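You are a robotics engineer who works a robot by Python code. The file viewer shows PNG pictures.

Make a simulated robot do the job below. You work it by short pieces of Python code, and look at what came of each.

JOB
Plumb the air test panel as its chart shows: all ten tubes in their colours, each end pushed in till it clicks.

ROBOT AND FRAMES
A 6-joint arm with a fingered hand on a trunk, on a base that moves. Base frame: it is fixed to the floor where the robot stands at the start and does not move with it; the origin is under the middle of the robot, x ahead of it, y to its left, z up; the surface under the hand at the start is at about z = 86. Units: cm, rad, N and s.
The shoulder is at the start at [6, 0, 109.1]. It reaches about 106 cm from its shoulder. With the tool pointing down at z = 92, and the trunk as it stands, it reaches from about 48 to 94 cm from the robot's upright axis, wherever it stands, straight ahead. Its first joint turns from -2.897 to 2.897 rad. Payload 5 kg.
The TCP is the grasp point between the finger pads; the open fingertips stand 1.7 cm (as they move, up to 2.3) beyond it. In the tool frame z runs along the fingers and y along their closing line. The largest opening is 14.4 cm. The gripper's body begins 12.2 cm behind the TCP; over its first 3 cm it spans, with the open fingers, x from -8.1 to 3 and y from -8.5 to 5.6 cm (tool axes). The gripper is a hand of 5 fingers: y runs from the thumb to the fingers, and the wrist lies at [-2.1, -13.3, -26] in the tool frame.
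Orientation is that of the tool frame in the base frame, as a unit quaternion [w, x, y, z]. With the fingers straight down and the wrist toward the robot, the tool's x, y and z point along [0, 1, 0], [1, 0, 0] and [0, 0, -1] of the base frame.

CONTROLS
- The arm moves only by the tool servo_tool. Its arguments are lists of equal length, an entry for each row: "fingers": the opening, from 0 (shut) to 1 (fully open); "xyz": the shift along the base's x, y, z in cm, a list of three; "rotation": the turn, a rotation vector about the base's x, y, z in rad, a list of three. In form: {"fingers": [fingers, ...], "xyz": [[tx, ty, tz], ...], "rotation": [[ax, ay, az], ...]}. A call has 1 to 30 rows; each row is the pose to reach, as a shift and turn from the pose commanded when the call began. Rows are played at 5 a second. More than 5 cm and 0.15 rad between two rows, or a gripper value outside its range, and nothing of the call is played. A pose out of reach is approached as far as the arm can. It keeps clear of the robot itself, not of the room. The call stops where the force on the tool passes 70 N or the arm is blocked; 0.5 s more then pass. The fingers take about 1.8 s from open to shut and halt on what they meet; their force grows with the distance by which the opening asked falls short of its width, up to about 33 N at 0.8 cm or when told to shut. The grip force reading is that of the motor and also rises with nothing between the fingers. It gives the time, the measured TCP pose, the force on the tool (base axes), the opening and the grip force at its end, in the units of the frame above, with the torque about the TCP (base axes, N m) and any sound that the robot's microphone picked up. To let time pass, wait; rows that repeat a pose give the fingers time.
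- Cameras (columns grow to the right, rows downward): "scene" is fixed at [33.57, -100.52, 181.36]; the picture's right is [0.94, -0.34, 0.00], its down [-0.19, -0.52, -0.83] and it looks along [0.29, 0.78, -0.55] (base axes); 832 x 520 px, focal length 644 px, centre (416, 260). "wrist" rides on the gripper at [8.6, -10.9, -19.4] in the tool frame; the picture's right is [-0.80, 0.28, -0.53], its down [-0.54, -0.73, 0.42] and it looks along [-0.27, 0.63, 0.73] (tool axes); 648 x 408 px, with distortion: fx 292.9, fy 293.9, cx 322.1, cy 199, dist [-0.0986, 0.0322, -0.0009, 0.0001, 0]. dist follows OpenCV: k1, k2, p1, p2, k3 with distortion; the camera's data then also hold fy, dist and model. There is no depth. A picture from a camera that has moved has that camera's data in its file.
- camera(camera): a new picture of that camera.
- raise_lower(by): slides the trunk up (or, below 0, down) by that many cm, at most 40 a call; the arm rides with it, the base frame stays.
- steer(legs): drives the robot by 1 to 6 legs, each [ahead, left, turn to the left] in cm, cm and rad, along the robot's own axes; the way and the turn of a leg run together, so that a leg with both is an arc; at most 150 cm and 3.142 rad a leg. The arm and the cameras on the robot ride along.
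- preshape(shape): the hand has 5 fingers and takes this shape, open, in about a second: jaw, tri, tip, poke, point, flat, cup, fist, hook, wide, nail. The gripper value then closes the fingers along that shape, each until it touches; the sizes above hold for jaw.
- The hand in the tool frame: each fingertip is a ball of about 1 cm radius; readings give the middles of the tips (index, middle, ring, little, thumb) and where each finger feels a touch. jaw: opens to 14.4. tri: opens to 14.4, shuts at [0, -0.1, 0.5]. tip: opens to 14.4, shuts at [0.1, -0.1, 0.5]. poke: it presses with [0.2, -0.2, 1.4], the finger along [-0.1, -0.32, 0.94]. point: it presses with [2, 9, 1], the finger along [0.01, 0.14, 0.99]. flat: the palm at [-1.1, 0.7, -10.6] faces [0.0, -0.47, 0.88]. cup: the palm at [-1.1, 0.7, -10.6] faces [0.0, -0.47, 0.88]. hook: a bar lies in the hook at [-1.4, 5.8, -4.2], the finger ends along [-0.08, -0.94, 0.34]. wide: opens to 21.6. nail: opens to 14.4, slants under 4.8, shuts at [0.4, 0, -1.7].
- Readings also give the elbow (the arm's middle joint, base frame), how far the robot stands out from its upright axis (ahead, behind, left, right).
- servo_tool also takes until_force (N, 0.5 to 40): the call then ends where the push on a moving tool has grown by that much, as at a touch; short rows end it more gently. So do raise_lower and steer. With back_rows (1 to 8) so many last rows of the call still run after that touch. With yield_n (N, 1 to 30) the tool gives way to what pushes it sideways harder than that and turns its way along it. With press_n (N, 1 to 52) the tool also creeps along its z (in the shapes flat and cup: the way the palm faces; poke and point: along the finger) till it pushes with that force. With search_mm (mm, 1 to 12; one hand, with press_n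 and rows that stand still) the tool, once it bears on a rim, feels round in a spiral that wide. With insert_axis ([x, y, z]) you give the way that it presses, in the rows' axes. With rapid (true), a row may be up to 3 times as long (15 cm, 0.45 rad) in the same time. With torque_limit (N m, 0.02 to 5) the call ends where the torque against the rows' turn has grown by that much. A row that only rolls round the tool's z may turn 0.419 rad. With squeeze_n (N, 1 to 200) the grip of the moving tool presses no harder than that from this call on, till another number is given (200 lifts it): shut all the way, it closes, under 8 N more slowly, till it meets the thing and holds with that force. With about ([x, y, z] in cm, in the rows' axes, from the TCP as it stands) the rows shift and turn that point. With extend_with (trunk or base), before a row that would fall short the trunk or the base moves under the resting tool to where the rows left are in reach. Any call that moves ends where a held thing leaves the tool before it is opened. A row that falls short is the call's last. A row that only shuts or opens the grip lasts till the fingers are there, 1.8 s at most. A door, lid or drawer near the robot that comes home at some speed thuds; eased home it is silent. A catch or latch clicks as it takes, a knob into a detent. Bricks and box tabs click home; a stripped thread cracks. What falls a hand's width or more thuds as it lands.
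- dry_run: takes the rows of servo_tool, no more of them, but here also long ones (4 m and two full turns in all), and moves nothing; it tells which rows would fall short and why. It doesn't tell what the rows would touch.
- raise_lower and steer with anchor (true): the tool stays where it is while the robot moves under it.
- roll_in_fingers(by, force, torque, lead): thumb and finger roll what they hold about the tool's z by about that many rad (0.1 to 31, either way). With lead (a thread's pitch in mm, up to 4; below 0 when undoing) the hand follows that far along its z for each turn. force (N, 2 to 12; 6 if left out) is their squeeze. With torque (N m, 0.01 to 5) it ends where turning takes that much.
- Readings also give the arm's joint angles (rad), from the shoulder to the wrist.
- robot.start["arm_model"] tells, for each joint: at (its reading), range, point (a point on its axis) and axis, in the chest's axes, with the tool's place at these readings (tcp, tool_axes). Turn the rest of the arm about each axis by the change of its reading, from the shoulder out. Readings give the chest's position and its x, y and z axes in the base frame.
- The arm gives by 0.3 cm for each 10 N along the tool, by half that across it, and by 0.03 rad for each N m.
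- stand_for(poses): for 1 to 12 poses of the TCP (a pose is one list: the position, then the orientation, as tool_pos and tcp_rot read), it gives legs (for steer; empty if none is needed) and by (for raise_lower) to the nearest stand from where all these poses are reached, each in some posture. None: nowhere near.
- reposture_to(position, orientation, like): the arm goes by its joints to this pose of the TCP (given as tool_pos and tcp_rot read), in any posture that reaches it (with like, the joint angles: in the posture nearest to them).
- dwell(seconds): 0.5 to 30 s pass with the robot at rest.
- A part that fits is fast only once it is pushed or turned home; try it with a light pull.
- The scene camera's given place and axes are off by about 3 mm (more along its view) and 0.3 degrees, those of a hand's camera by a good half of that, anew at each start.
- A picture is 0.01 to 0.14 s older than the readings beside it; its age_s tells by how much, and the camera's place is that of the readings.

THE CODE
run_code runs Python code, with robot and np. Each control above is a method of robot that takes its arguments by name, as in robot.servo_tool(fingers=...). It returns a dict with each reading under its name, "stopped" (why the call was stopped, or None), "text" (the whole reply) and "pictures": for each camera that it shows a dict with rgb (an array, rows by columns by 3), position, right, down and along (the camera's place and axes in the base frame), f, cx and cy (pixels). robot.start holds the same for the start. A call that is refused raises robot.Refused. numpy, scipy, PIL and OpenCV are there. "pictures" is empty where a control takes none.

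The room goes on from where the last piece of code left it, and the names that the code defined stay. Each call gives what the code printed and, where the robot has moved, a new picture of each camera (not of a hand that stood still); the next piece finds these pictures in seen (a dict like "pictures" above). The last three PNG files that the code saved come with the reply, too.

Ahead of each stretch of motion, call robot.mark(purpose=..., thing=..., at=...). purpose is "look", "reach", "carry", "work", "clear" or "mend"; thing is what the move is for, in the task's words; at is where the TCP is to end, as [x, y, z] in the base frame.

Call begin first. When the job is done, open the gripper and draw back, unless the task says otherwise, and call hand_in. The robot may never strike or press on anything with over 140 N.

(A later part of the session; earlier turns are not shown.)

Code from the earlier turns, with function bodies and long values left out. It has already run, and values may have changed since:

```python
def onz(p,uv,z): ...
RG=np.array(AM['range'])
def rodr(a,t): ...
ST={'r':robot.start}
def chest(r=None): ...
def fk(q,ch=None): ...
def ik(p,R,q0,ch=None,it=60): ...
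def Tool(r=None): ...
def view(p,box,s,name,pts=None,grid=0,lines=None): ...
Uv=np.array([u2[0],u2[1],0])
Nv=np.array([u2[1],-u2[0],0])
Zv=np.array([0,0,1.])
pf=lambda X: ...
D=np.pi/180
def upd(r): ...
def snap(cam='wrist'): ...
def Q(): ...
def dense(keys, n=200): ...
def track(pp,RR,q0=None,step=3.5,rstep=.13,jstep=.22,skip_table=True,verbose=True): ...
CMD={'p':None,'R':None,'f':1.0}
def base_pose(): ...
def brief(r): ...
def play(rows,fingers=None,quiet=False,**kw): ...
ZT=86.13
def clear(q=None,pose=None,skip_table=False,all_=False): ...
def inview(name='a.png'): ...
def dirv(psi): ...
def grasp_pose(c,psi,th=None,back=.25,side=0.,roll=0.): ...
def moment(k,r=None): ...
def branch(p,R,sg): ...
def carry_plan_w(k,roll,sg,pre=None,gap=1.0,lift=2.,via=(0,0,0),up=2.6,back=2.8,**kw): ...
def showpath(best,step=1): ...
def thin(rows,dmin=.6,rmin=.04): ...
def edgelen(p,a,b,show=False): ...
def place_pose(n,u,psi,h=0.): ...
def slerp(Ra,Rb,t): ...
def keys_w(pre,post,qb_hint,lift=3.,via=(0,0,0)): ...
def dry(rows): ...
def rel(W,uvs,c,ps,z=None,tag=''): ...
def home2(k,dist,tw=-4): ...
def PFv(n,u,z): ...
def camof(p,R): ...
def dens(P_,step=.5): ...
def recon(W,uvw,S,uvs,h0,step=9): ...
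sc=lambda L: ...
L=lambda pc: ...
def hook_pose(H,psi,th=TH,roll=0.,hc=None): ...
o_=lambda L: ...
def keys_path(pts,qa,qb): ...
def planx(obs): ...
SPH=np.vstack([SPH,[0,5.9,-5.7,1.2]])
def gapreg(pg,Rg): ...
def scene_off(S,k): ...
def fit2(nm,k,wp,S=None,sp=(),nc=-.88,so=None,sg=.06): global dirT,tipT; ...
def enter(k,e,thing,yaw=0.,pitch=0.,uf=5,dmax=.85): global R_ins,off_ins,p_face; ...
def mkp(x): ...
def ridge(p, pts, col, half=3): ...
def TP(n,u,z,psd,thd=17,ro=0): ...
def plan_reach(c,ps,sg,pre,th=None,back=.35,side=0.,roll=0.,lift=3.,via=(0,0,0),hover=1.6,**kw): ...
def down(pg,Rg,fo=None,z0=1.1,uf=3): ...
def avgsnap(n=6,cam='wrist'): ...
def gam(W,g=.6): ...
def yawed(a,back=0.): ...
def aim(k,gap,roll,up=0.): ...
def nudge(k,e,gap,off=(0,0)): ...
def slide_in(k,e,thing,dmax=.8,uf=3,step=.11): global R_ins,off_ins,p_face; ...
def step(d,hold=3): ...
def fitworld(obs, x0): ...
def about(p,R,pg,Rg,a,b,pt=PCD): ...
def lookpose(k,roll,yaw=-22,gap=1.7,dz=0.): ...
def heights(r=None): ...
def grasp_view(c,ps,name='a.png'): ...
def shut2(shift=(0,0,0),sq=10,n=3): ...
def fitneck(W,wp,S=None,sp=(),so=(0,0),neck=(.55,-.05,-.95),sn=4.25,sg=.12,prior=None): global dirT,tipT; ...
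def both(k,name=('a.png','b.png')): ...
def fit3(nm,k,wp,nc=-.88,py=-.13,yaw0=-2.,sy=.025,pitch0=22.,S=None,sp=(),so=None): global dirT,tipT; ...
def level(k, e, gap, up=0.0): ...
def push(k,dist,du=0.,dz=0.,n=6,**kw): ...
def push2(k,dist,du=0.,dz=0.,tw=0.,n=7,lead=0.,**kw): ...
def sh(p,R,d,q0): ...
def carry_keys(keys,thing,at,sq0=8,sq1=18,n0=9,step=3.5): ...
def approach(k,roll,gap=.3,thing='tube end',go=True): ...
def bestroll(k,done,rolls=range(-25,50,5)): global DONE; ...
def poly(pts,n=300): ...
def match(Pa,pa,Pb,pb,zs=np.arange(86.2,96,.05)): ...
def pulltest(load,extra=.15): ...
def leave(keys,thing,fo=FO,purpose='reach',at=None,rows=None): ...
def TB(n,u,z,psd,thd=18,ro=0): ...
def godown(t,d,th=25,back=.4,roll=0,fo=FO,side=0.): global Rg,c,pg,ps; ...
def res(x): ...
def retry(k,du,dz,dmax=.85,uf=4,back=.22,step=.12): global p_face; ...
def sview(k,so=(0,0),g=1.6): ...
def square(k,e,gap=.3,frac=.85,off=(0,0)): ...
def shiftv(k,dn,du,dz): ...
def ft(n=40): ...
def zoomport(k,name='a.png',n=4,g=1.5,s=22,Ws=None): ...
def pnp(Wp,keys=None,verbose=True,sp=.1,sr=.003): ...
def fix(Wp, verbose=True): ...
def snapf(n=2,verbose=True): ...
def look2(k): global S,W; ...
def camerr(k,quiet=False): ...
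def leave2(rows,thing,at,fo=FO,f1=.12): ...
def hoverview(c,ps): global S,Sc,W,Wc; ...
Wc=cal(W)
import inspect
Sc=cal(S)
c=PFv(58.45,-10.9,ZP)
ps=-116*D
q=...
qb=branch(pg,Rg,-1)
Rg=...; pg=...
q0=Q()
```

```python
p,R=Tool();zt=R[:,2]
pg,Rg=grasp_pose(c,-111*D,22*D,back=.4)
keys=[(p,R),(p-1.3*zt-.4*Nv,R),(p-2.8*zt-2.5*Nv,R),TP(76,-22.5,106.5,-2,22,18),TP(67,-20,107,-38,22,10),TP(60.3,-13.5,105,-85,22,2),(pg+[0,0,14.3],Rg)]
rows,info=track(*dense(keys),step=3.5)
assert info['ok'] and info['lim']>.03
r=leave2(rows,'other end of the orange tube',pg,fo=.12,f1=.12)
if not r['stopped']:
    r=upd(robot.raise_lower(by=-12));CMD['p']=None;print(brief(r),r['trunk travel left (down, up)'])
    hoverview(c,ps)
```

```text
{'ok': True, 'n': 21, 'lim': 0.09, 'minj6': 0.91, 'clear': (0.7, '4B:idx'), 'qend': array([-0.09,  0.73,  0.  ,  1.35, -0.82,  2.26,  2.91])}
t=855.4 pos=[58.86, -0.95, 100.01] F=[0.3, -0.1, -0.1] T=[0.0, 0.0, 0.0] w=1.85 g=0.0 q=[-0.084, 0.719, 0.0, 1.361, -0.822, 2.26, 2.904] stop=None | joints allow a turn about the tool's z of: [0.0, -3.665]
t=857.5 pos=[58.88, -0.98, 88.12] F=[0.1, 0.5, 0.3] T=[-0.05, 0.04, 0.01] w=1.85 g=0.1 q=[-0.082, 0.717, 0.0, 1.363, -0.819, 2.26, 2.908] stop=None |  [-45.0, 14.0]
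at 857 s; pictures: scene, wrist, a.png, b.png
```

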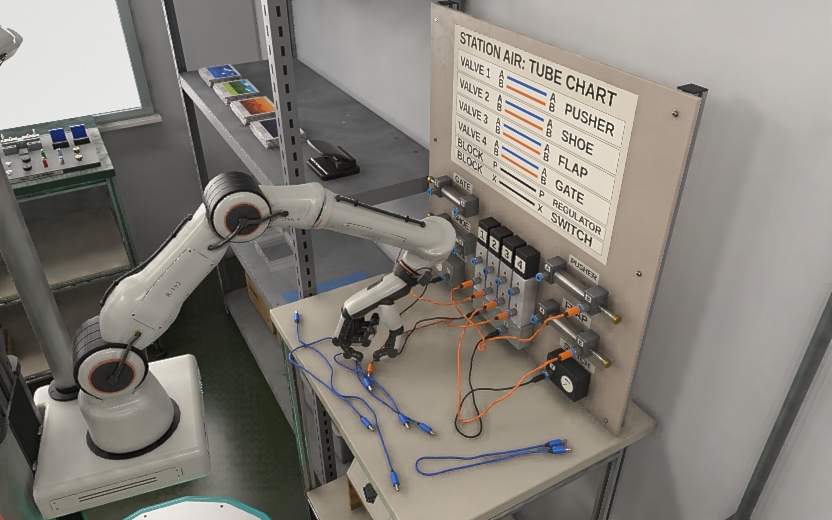

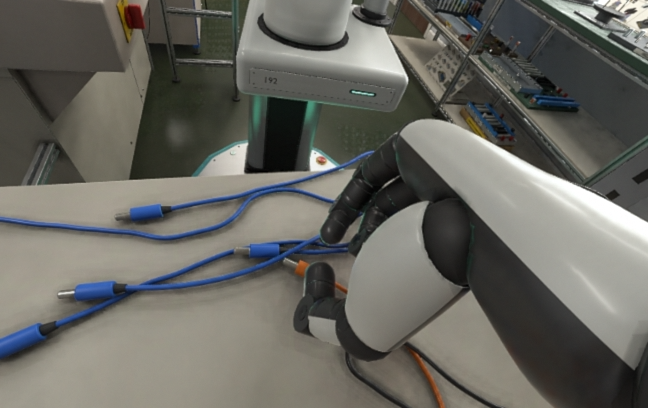

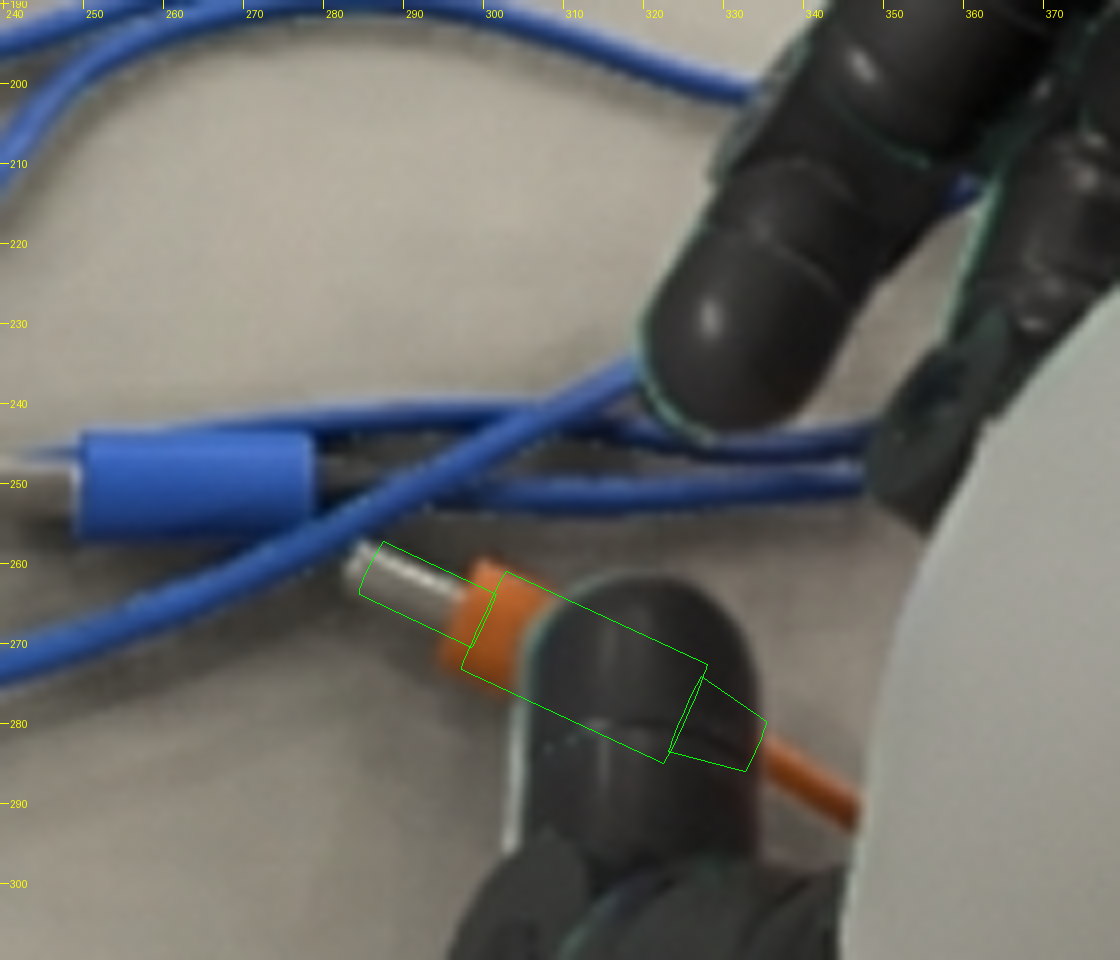

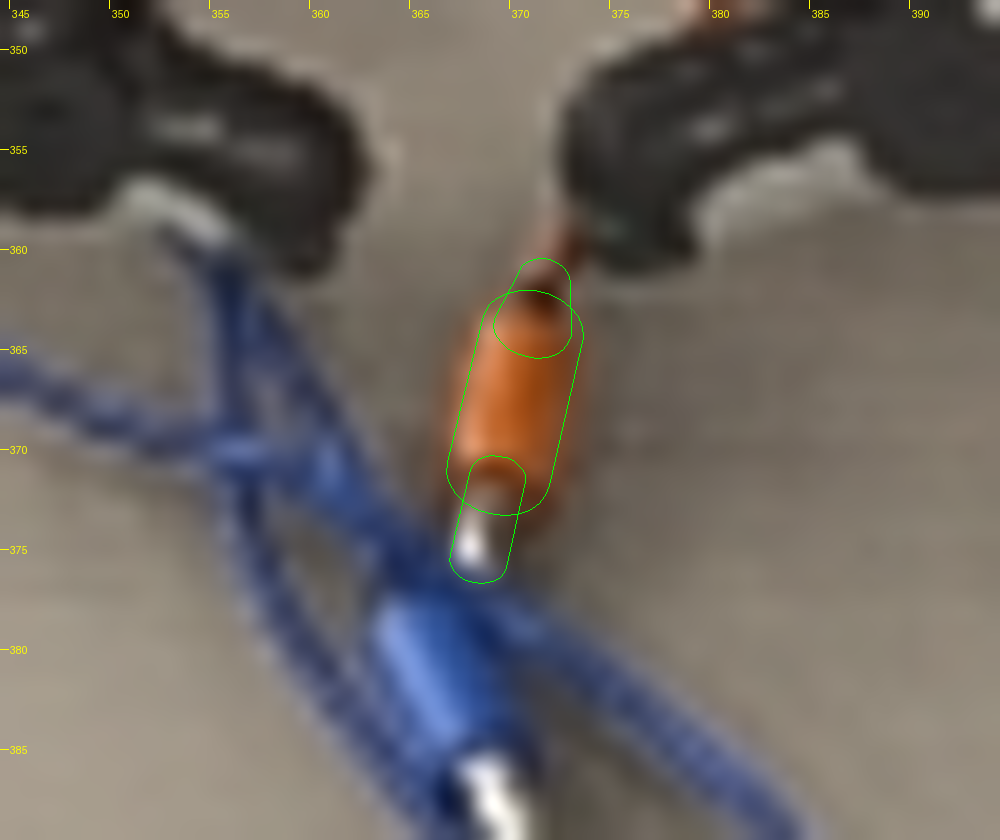

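```python
t,d=fitworld([(Wc,0,(283.7,259.8),.5),(Wc,1.3,(297.0,266.2),.4),(Wc,4.6,(335.6,283.2),.8),(Sc,1.3,(369.7,371.9),.5),(Sc,3.6,(371.0,364.4),.6),(Sc,0,(368.5,375.8),.7)],[*(c+2.45*dirv(ps)),ps,0])
pin=t-2.85*d;side=np.cross(d,Zv)
for uv in ((305,251.5),(320,251.8),(335,250.8),(345,250),(330,245.5)):
    X=onz(Wc,uv,ZT+.2);print(uv,'along %.2f right %.2f'%((X-pin)@d,(X-pin)@side))
for uv in ((300,246),(318,236)):
    X=onz(Wc,uv,ZT+1.0);print(uv,'along %.2f right %.2f'%((X-pin)@d,(X-pin)@side))
print(ST['r']['fingertips'])
```

```text
tip [ 56.97 -13.12  86.79] centre [ 58.38 -11.12  86.82] psi,pitch down [-115.7    0.9] res [-0.6  0.1  1.4  0.2 -1.9 -0.6 -0.2 -0.4  0.4 -0.4  0.2  0.4]
(305, 251.5) along 1.56 right 1.79
(320, 251.8) along 0.35 right 2.38
(335, 250.8) along -0.85 right 3.10
(345, 250) along -1.66 right 3.60
(330, 245.5) along -0.25 right 3.39
(300, 246) along 2.09 right 1.64
(318, 236) along 1.06 right 3.29
[[0.4, 1.87, -1.53], [-1.17, -0.48, -6.74], [-3.48, -1.01, -7.96], [-5.18, -1.17, -8.69], [0.33, -1.99, -1.86]]
at 857 s; pictures: none, as the robot has not moved
```

```python
pin=t-2.85*d;d2=dirv(-114*D)
W=godown(pin+2.85*d2,d2,th=22,back=.42,fo=.12,side=.2)
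```

```text
cmd-cam [0.03 0.03 0.02]
t=860.7 pos=[59.52, -1.06, 85.5] F=[-1.2, -1.1, 3.2] T=[0.01, 0.06, 0.0] w=1.8 g=0.1 q=[-0.07, 0.771, 0.0, 1.339, -0.768, 2.208, 2.969] stop=stopped in row 9: the force on the tool changed by as much as was asked; the commanded pose now lies on the row's line, as far along as the tool got | joints allow a turn about the tool's z of: [0.0, -3.665] | stopped in row 9: the force on the tool changed by as much as was asked; the commanded pose now lies on the row's line, as far along as the tool got
ball heights [0.97, 1.26]
centre in tool [ 0.68 -0.01 -1.07] dir [0.93 0.01 0.38] back 0.31 [[0.4, 1.87, -1.53], [-1.17, -0.48, -6.74], [-3.48, -1.01, -7.96], [-5.18, -1.17, -8.69], [0.33, -1.99, -1.86]]
at 861 s; pictures: scene, wrist, a.png
```

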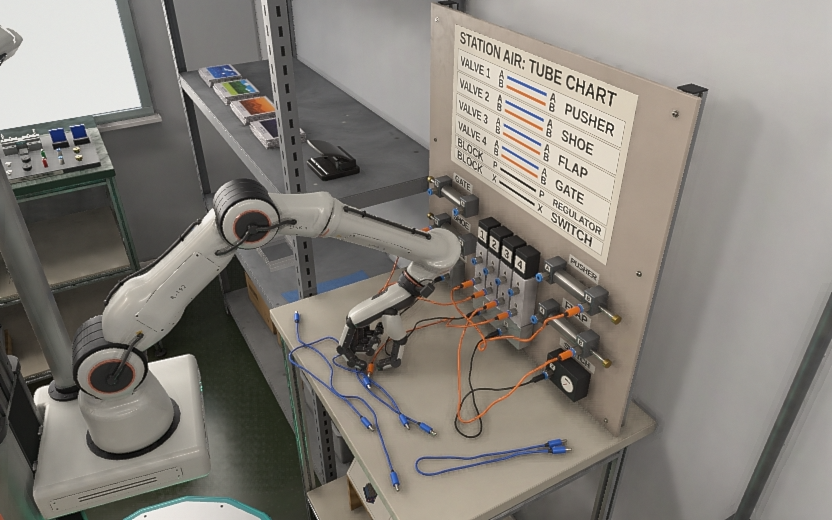

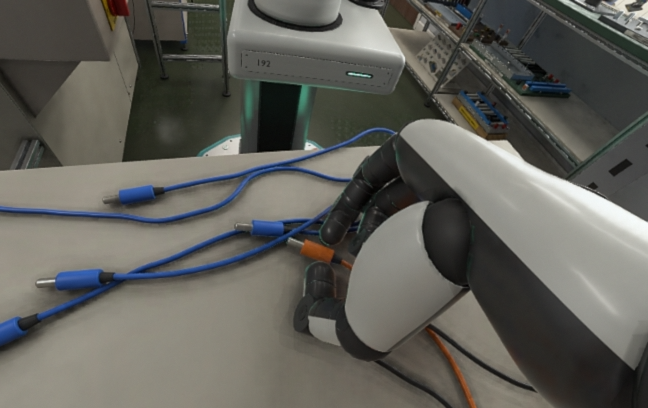

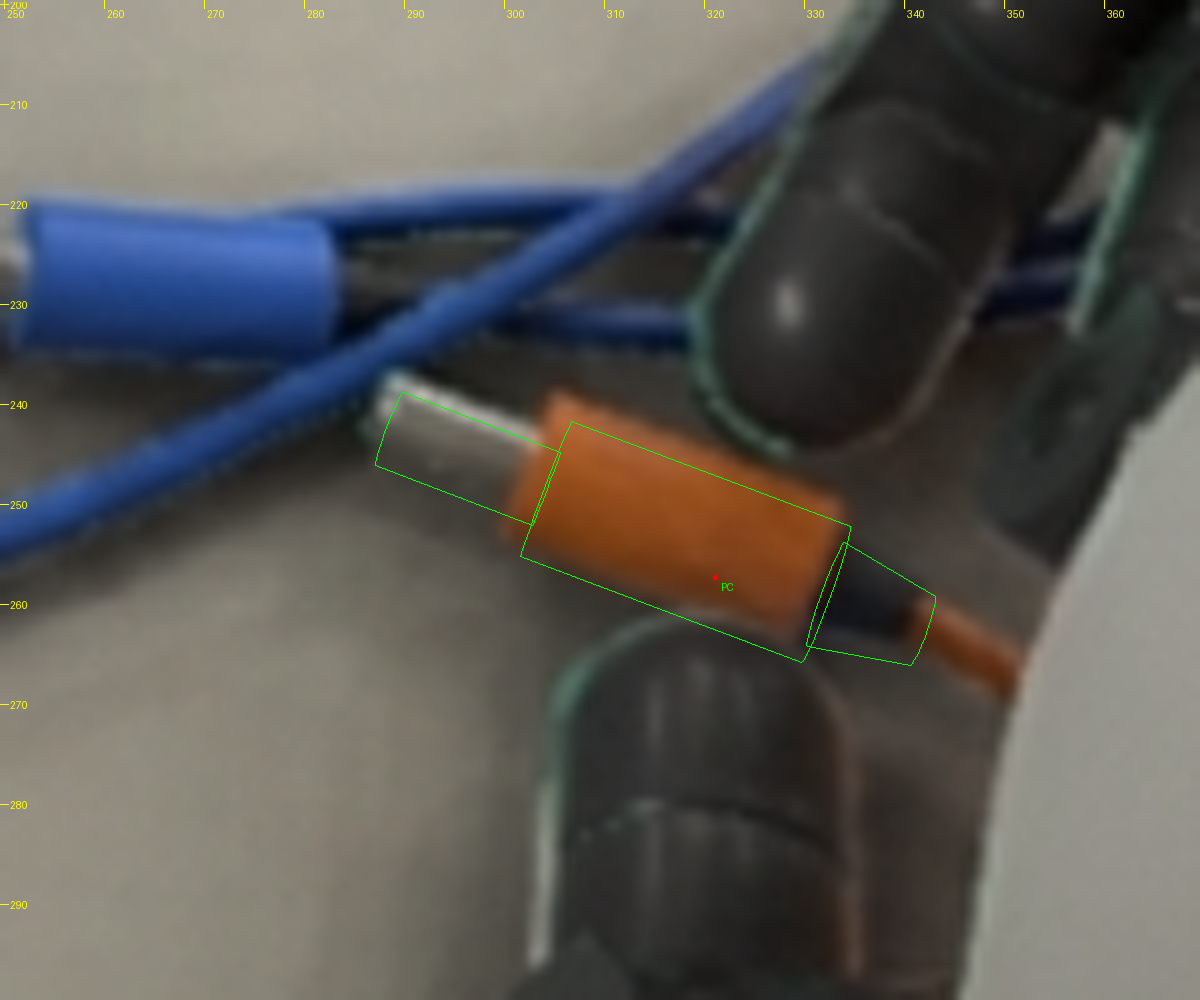

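```python
def shut3(shift,roll,ps,sq=6,n=2):
    p,R=Tool();d=dirv(ps);piv=R@np.array([.4,.8,-.6]);rv=d*roll*D;dp=np.array(shift,float)+piv-rodr(d,roll*D)@piv
    r=upd(robot.servo_tool(fingers=[0.]*n,xyz=[dp.tolist()]*n,rotation=[rv.tolist()]*n,press_n=3,insert_axis=[0,0,-1],squeeze_n=sq));CMD['p']=None;CMD['R']=None;CMD['f']=0.
    print(brief(r));print(r['fingertips'],heights());return r
r=shut3(-.15*d2+.12*np.cross(d2,Zv),-2.5,-114*D)
tipT=np.array([3.0,-.15,.03]);dirT=np.array([np.cos(21*D),0,np.sin(21*D)]);W=inview()
```

```text
t=863.3 pos=[59.39, -0.92, 85.44] F=[-0.5, 0.2, 2.0] T=[0.0, -0.04, -0.02] w=0.69 g=6.0 q=[-0.061, 0.803, 0.0, 1.3, -0.796, 2.278, 2.911] stop=None | touch: [[0.42, 0.45, -1.23], -, -, -, [-0.14, -1.29, -1.16]] | joints allow a turn about the tool's z of: [0.0, -3.665]
[[0.49, 1.25, -1.53], [-1.17, -0.48, -6.74], [-3.48, -1.01, -7.96], [-5.2, -1.2, -8.76], [0.3, -1.56, -1.82]] [1.0, 1.08]
at 863 s; pictures: scene, wrist, a.png
```

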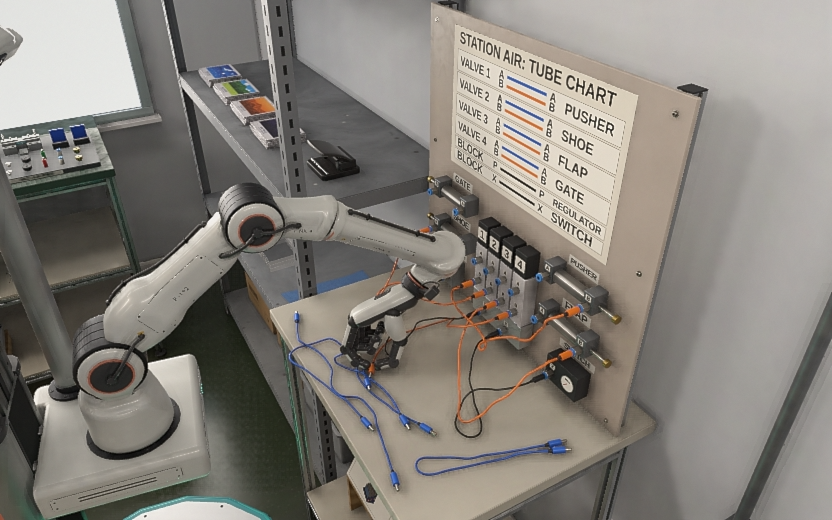

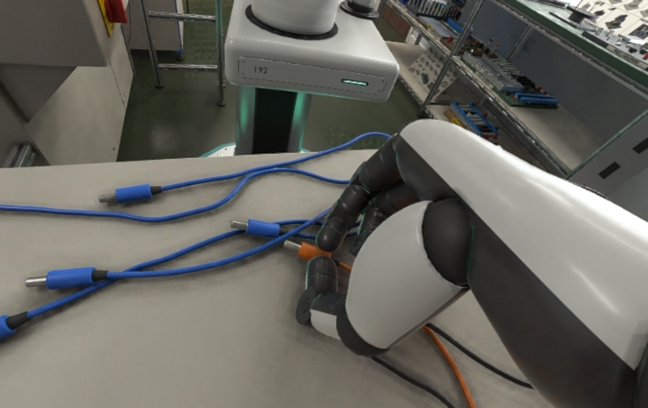

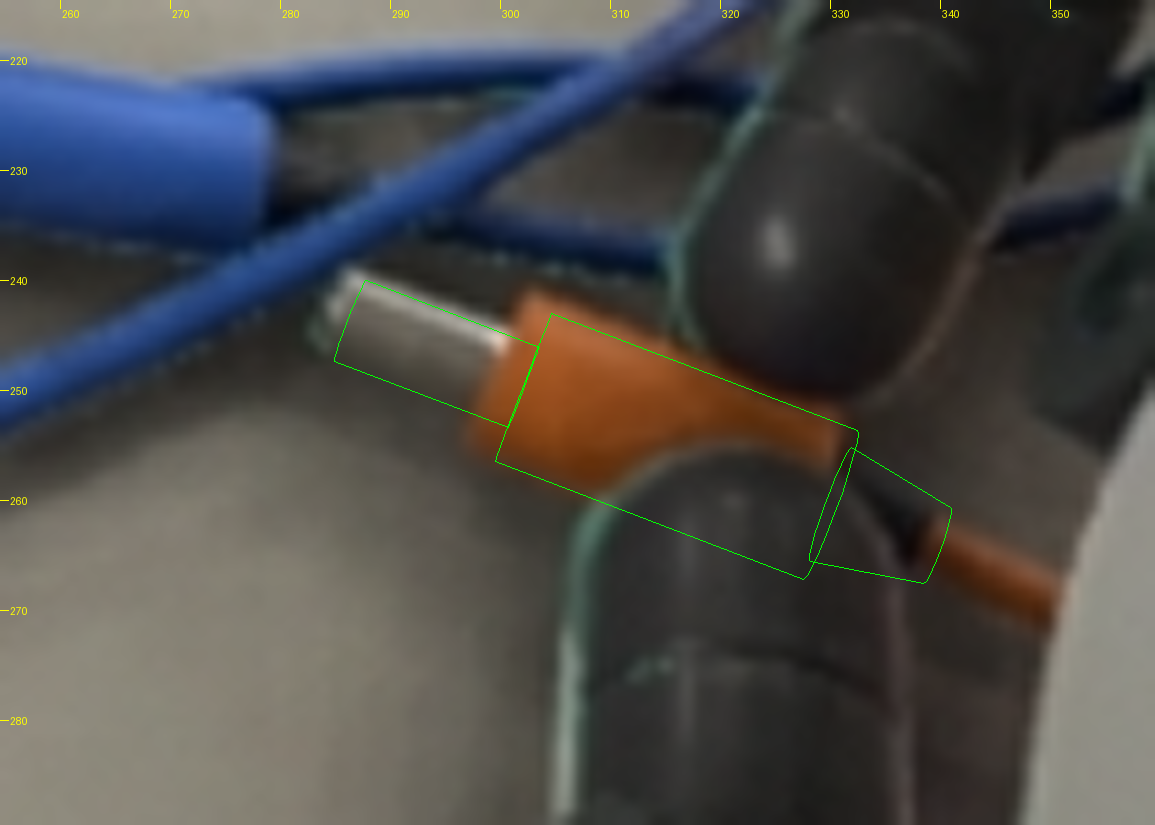

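```python
k='gateB';tipT=np.array([3.13,-.13,.06])
p,R=Tool()
lp=lookpose(k,20,yaw=-24,gap=4);lp=(lp[0]-3*Uv,lp[1])
keys=[(p,R),(p+[0,0,1.0]-.35*d2,R),(p+[0,0,2.8]-.6*d2-.4*Uv,R),TP(58,-14.5,93,-106,21),TP(57.5,-18,101,-88,21,2),TP(60,-15,109,-58,21,8),TP(67,-4,113.5,-30,21,16),TP(74,4.5,113.3,-17,21,20),lp]
rows,info=track(*dense(keys),step=3.5)
pp,RR=dense(keys);q=Q()
for i in list(range(0,200,14))+[199]:
    q=ik(pp[i],RR[i],q)[0];w=pp[i]+RR[i]@SPH[13,:3];cm=pp[i]+RR[i]@SPH[14,:3];print(pf(pp[i]).round(1),'wrist',pf(w).round(0),'cam',pf(cm).round(0),q[4:].round(2),clear(q,skip_table=True,all_=True)[:2])
for g in (.3,-2.2): print(clear(ik(*aim(k,g,20),q)[0],skip_table=True,all_=True))
print([pf(x[0]).round(0).tolist() for x in rows])
```

```text
{'ok': True, 'n': 21, 'lim': 0.09, 'minj6': 1.87, 'clear': (0.9, 'table:thb2'), 'qend': array([-0.49,  0.5 ,  0.  ,  1.05, -1.07,  1.94,  1.85])}
[ 58.4 -10.7  85.4] wrist [ 77.  -9. 108.] cam [ 68. -18. 107.] [-0.79  2.28  2.91] [(0.9, 'table:thb2'), (3.2, '1A:wrist')]
[ 58.5 -11.4  89.4] wrist [ 77.  -9. 112.] cam [ 68. -18. 111.] [-0.89  2.39  2.82] [(4.4, 'parts:wrist'), (4.9, 'table:thb2')]
[ 57.6 -14.9  92.4] wrist [ 74. -10. 116.] cam [ 67. -20. 114.] [-0.97  2.35  2.7 ] [(6.7, 'parts:wrist'), (8.1, 'table:thb2')]
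[ 57.3 -17.2  96.6] wrist [ 73. -10. 120.] cam [ 67. -21. 118.] [-1.11  2.39  2.53] [(9.0, 'parts:wrist'), (10.8, 'gateA:wrist')]
[ 57.2 -18.1 100.3] wrist [ 71.  -8. 124.] cam [ 67. -20. 122.] [-1.2   2.39  2.38] [(12.2, 'parts:wrist'), (13.6, 'gateA:wrist')]
[ 57.7 -17.7 103.1] wrist [ 69.  -6. 127.] cam [ 67. -18. 125.] [-1.24  2.35  2.3 ] [(15.5, 'parts:wrist'), (15.8, 'panel:wrist')]
[ 58.5 -16.8 105.5] wrist [ 67.  -4. 130.] cam [ 68. -16. 128.] [-1.25  2.28  2.23] [(17.7, 'panel:wrist'), (18.6, 'parts:wrist')]
[ 59.6 -15.5 107.5] wrist [ 65.  -1. 133.] cam [ 68. -14. 130.] [-1.24  2.21  2.17] [(18.9, 'post:wrist'), (19.6, 'panel:wrist')]
[ 61.  -13.5 109.3] wrist [ 64.   1. 135.] cam [ 68. -11. 133.] [-1.22  2.14  2.11] [(16.5, 'post:wrist'), (20.7, 'parts:thb3')]
[ 63.2  -9.9 111.1] wrist [ 62.   4. 137.] cam [ 69.  -7. 135.] [-1.19  2.07  2.05] [(13.3, 'post:wrist'), (17.2, 'board2:wrist')]
[ 65.8  -5.8 112.3] wrist [ 62.   7. 138.] cam [ 70.  -3. 136.] [-1.14  2.    2.  ] [(10.3, 'post:wrist'), (13.9, 'board2:wrist')]
[ 68.3  -2.1 112.5] wrist [ 63.   9. 139.] cam [ 72.   1. 136.] [-1.09  1.93  1.98] [(8.1, 'post:wrist'), (11.8, 'board2:wrist')]
[ 71.2   1.4 112.4] wrist [ 64.  11. 139.] cam [ 74.   4. 136.] [-1.05  1.88  1.94] [(6.3, 'post:wrist'), (10.2, 'board2:wrist')]
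[ 74.2   4.8 112.3] wrist [ 66.  14. 139.] cam [ 77.   7. 136.] [-1.04  1.88  1.9 ] [(4.9, 'post:wrist'), (8.5, 'board2:wrist')]
[ 77.6   7.8 111.6] wrist [ 69.  16. 138.] cam [ 80.  10. 136.] [-1.06  1.92  1.86] [(4.3, 'post:fa4'), (6.3, 'gateB:thb2')]
[ 78.3   8.3 111.4] wrist [ 70.  17. 138.] cam [ 81.  11. 136.] [-1.07  1.94  1.85] [(4.2, 'post:fa4'), (5.7, 'gateB:thb2')]
[(4.6, 'gateB:idx2'), (4.6, 'parts:idx'), (4.7, 'gateA:pip'), (6.2, 'panel:cam')]
[(2.1, 'parts:idx'), (2.8, 'gateA:pip'), (3.0, 'gateB:idx2'), (3.7, 'panel:cam')]
[[59.0, -10.0, 87.0], [58.0, -12.0, 90.0], [58.0, -14.0, 92.0], [57.0, -16.0, 94.0], [57.0, -18.0, 97.0], [57.0, -18.0, 100.0], [57.0, -18.0, 102.0], [58.0, -17.0, 104.0], [59.0, -17.0, 106.0], [60.0, -15.0, 108.0], [61.0, -14.0, 109.0], [62.0, -12.0, 110.0], [64.0, -9.0, 111.0], [65.0, -6.0, 112.0], [67.0, -4.0, 112.0], [69.0, -1.0, 112.0], [71.0, 1.0, 112.0], [73.0, 4.0, 112.0], [76.0, 6.0, 112.0], [77.0, 8.0, 112.0], [78.0, 8.0, 111.0]]
at 863 s; pictures: none, as the robot has not moved
```

```python
robot.mark(purpose='carry',thing='orange tube end to GATE B',at=lp[0].tolist())
p,R=Tool();rows=[(p+[0,0,.5]-.2*d2,R)]+rows
CMD['p']=None
r=play(rows[:6],0.0,squeeze_n=8,quiet=True);print('w',r['width'],'g',r['grip_force'],r.get('touch'),r['ft_force'])
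if r['width']>.1 and not r['stopped']: r=play(rows[6:12],0.0,squeeze_n=18)
rest=rows[12:]
S=snap('scene');view(S,(250,180,640,500),4,'b.png');W=inview()
```

```text
w 0.42 g 4.7 [[0.27, 0.39, -1.03], None, None, None, [0.14, -0.64, -1.07]] [0.1, -0.9, -0.6]
t=867.0 pos=[62.04, -3.72, 108.84] F=[0.1, -0.2, -0.3] T=[0.01, -0.04, 0.01] w=0.22 g=8.4 q=[-0.215, 0.208, 0.0, 1.546, -1.229, 2.147, 2.128] stop=None | touch: [[0.22, 0.37, -0.97], -, -, -, [0.21, -0.6, -1.1]] | joints allow a turn about the tool's z of: [1.222, -2.269]
at 868 s; pictures: scene, wrist, b.png, a.png
```

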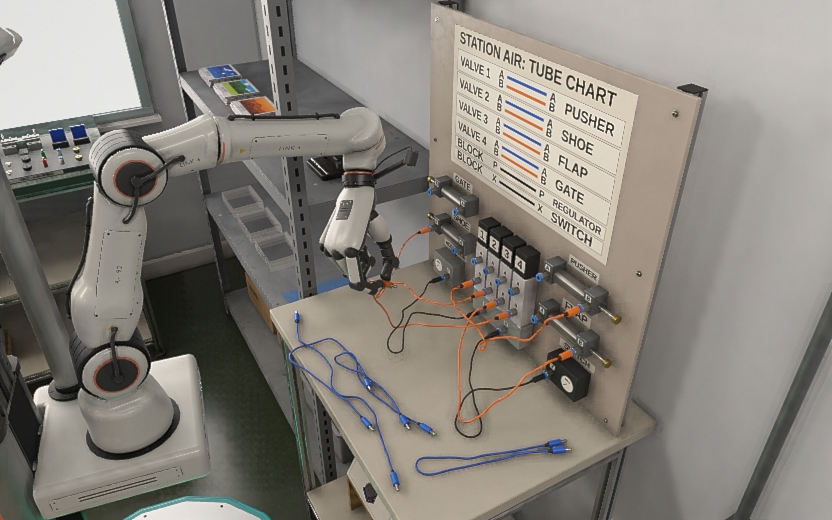

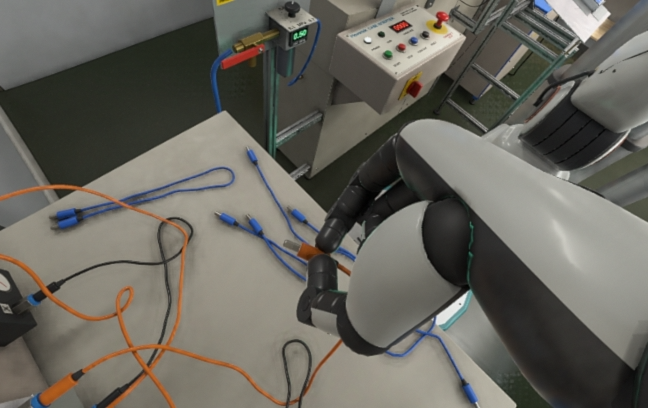

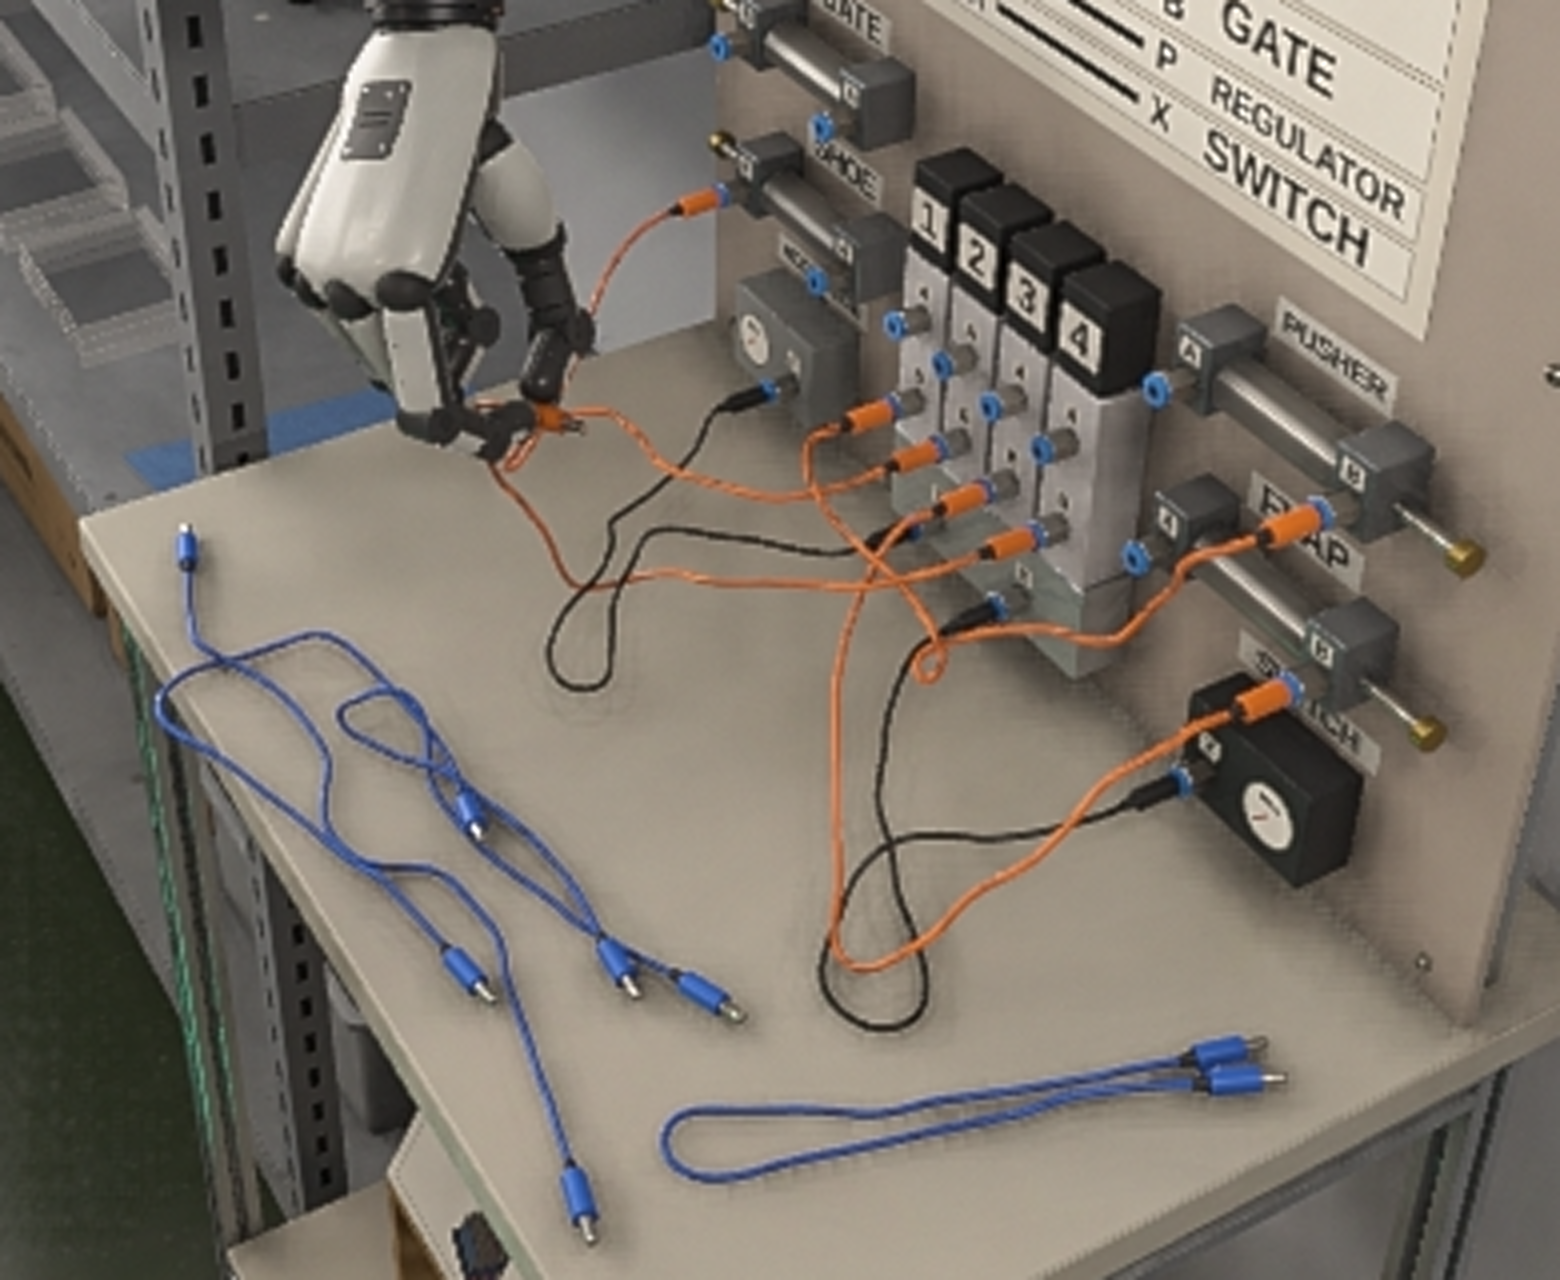

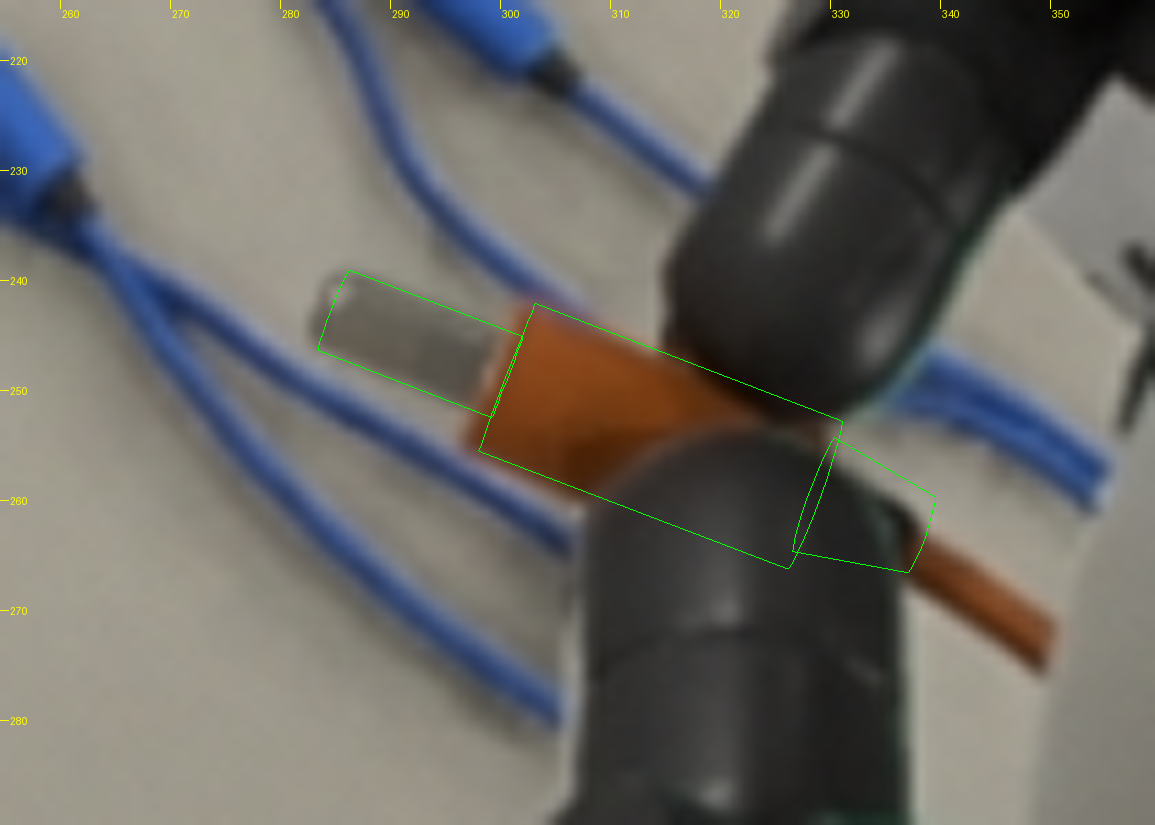

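```python
p,R=base_pose()
keys=[(p,R),TP(59.3,-14,112,-32,21,10),TP(58,-12.5,114,-10,21,12),TP(63,-5,115,-6,21,16),TP(72,3.5,114,-11,21,20),lp]
rows,info=track(*dense(keys),step=3.5)
print([pf(x[0]).round(0).tolist() for x in rows])
assert info['ok'] and info['lim']>0 and info['clear'][0]>1
r=play(rows[:8],0.0);rest=rows[8:]
S=snap('scene');view(S,(250,180,640,500),4,'b.png')
```

```text
{'ok': True, 'n': 17, 'lim': 0.69, 'minj6': 1.62, 'clear': (4.2, 'post:fa4'), 'qend': array([-0.48,  0.5 ,  0.  ,  1.05, -1.07,  1.94,  1.85])}
[[60.0, -14.0, 109.0], [60.0, -14.0, 110.0], [59.0, -14.0, 111.0], [59.0, -14.0, 111.0], [59.0, -14.0, 112.0], [58.0, -13.0, 112.0], [58.0, -12.0, 113.0], [60.0, -9.0, 114.0], [62.0, -7.0, 114.0], [64.0, -4.0, 114.0], [66.0, -2.0, 114.0], [68.0, 0.0, 114.0], [71.0, 2.0, 113.0], [73.0, 5.0, 113.0], [76.0, 6.0, 112.0], [77.0, 8.0, 112.0], [78.0, 8.0, 111.0]]
t=870.3 pos=[60.54, 0.58, 113.61] F=[0.0, -0.3, 0.3] T=[0.02, -0.04, 0.02] w=0.21 g=7.5 q=[-0.237, -0.159, 0.0, 1.822, -1.0, 1.628, 1.695] stop=None | touch: [[0.21, 0.33, -1.01], -, -, -, [0.23, -0.6, -1.23]] | joints allow a turn about the tool's z of: [2.269, -1.222]
at 870 s; pictures: scene, wrist, b.png
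```

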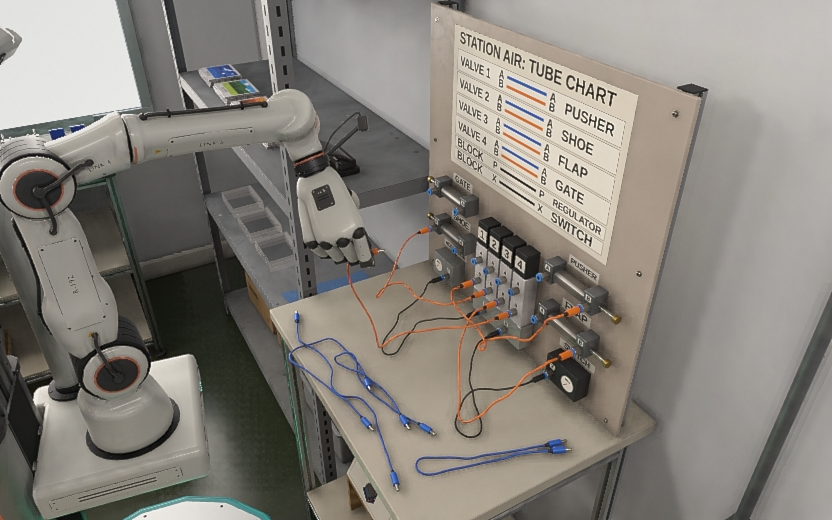

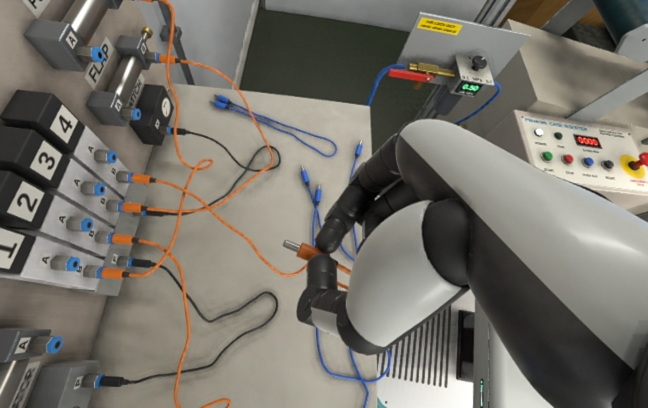

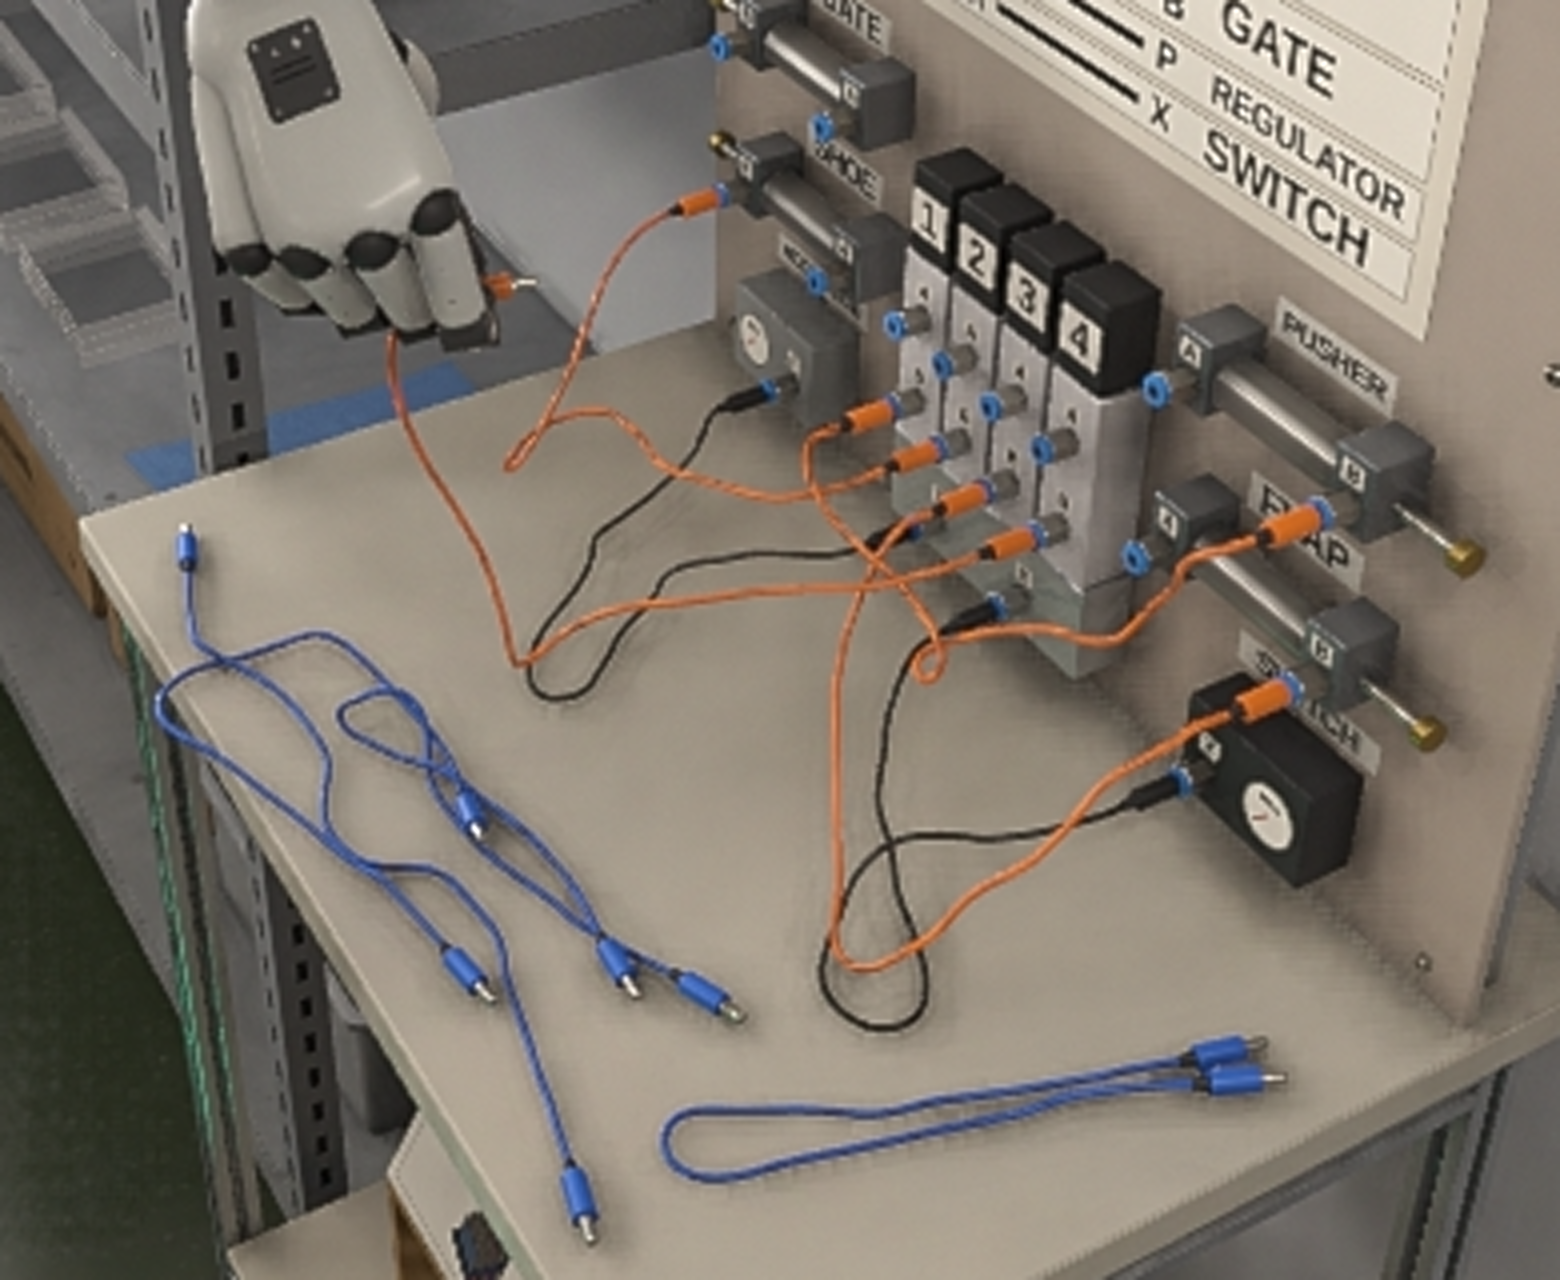

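```python
r=play(rest+[rest[-1]],0.0)
look2(k)
```

```text
t=873.6 pos=[76.06, 20.99, 111.24] F=[0.0, -0.2, 0.4] T=[-0.01, -0.01, -0.02] w=0.2 g=7.7 q=[-0.482, 0.492, 0.0, 1.061, -1.061, 1.923, 1.861] stop=None | touch: [[0.15, 0.28, -0.88], -, -, -, [0.19, -0.61, -1.25]] | joints allow a turn about the tool's z of: [1.745, -1.92]
pose-cmd: cam [-0.01 -0.3  -0.09] reading [ 0.16 -0.17 -0.18] fixed [ 0.05 -0.19 -0.12]
[[0.48, 0.97, -1.5], [-1.18, -0.25, -8.45], [-3.46, -0.6, -9.25], [-5.31, -0.71, -10.15], [0.39, -1.45, -1.76]] so [-0.2  -0.19]
at 874 s; pictures: scene, wrist, a.png, b.png
```

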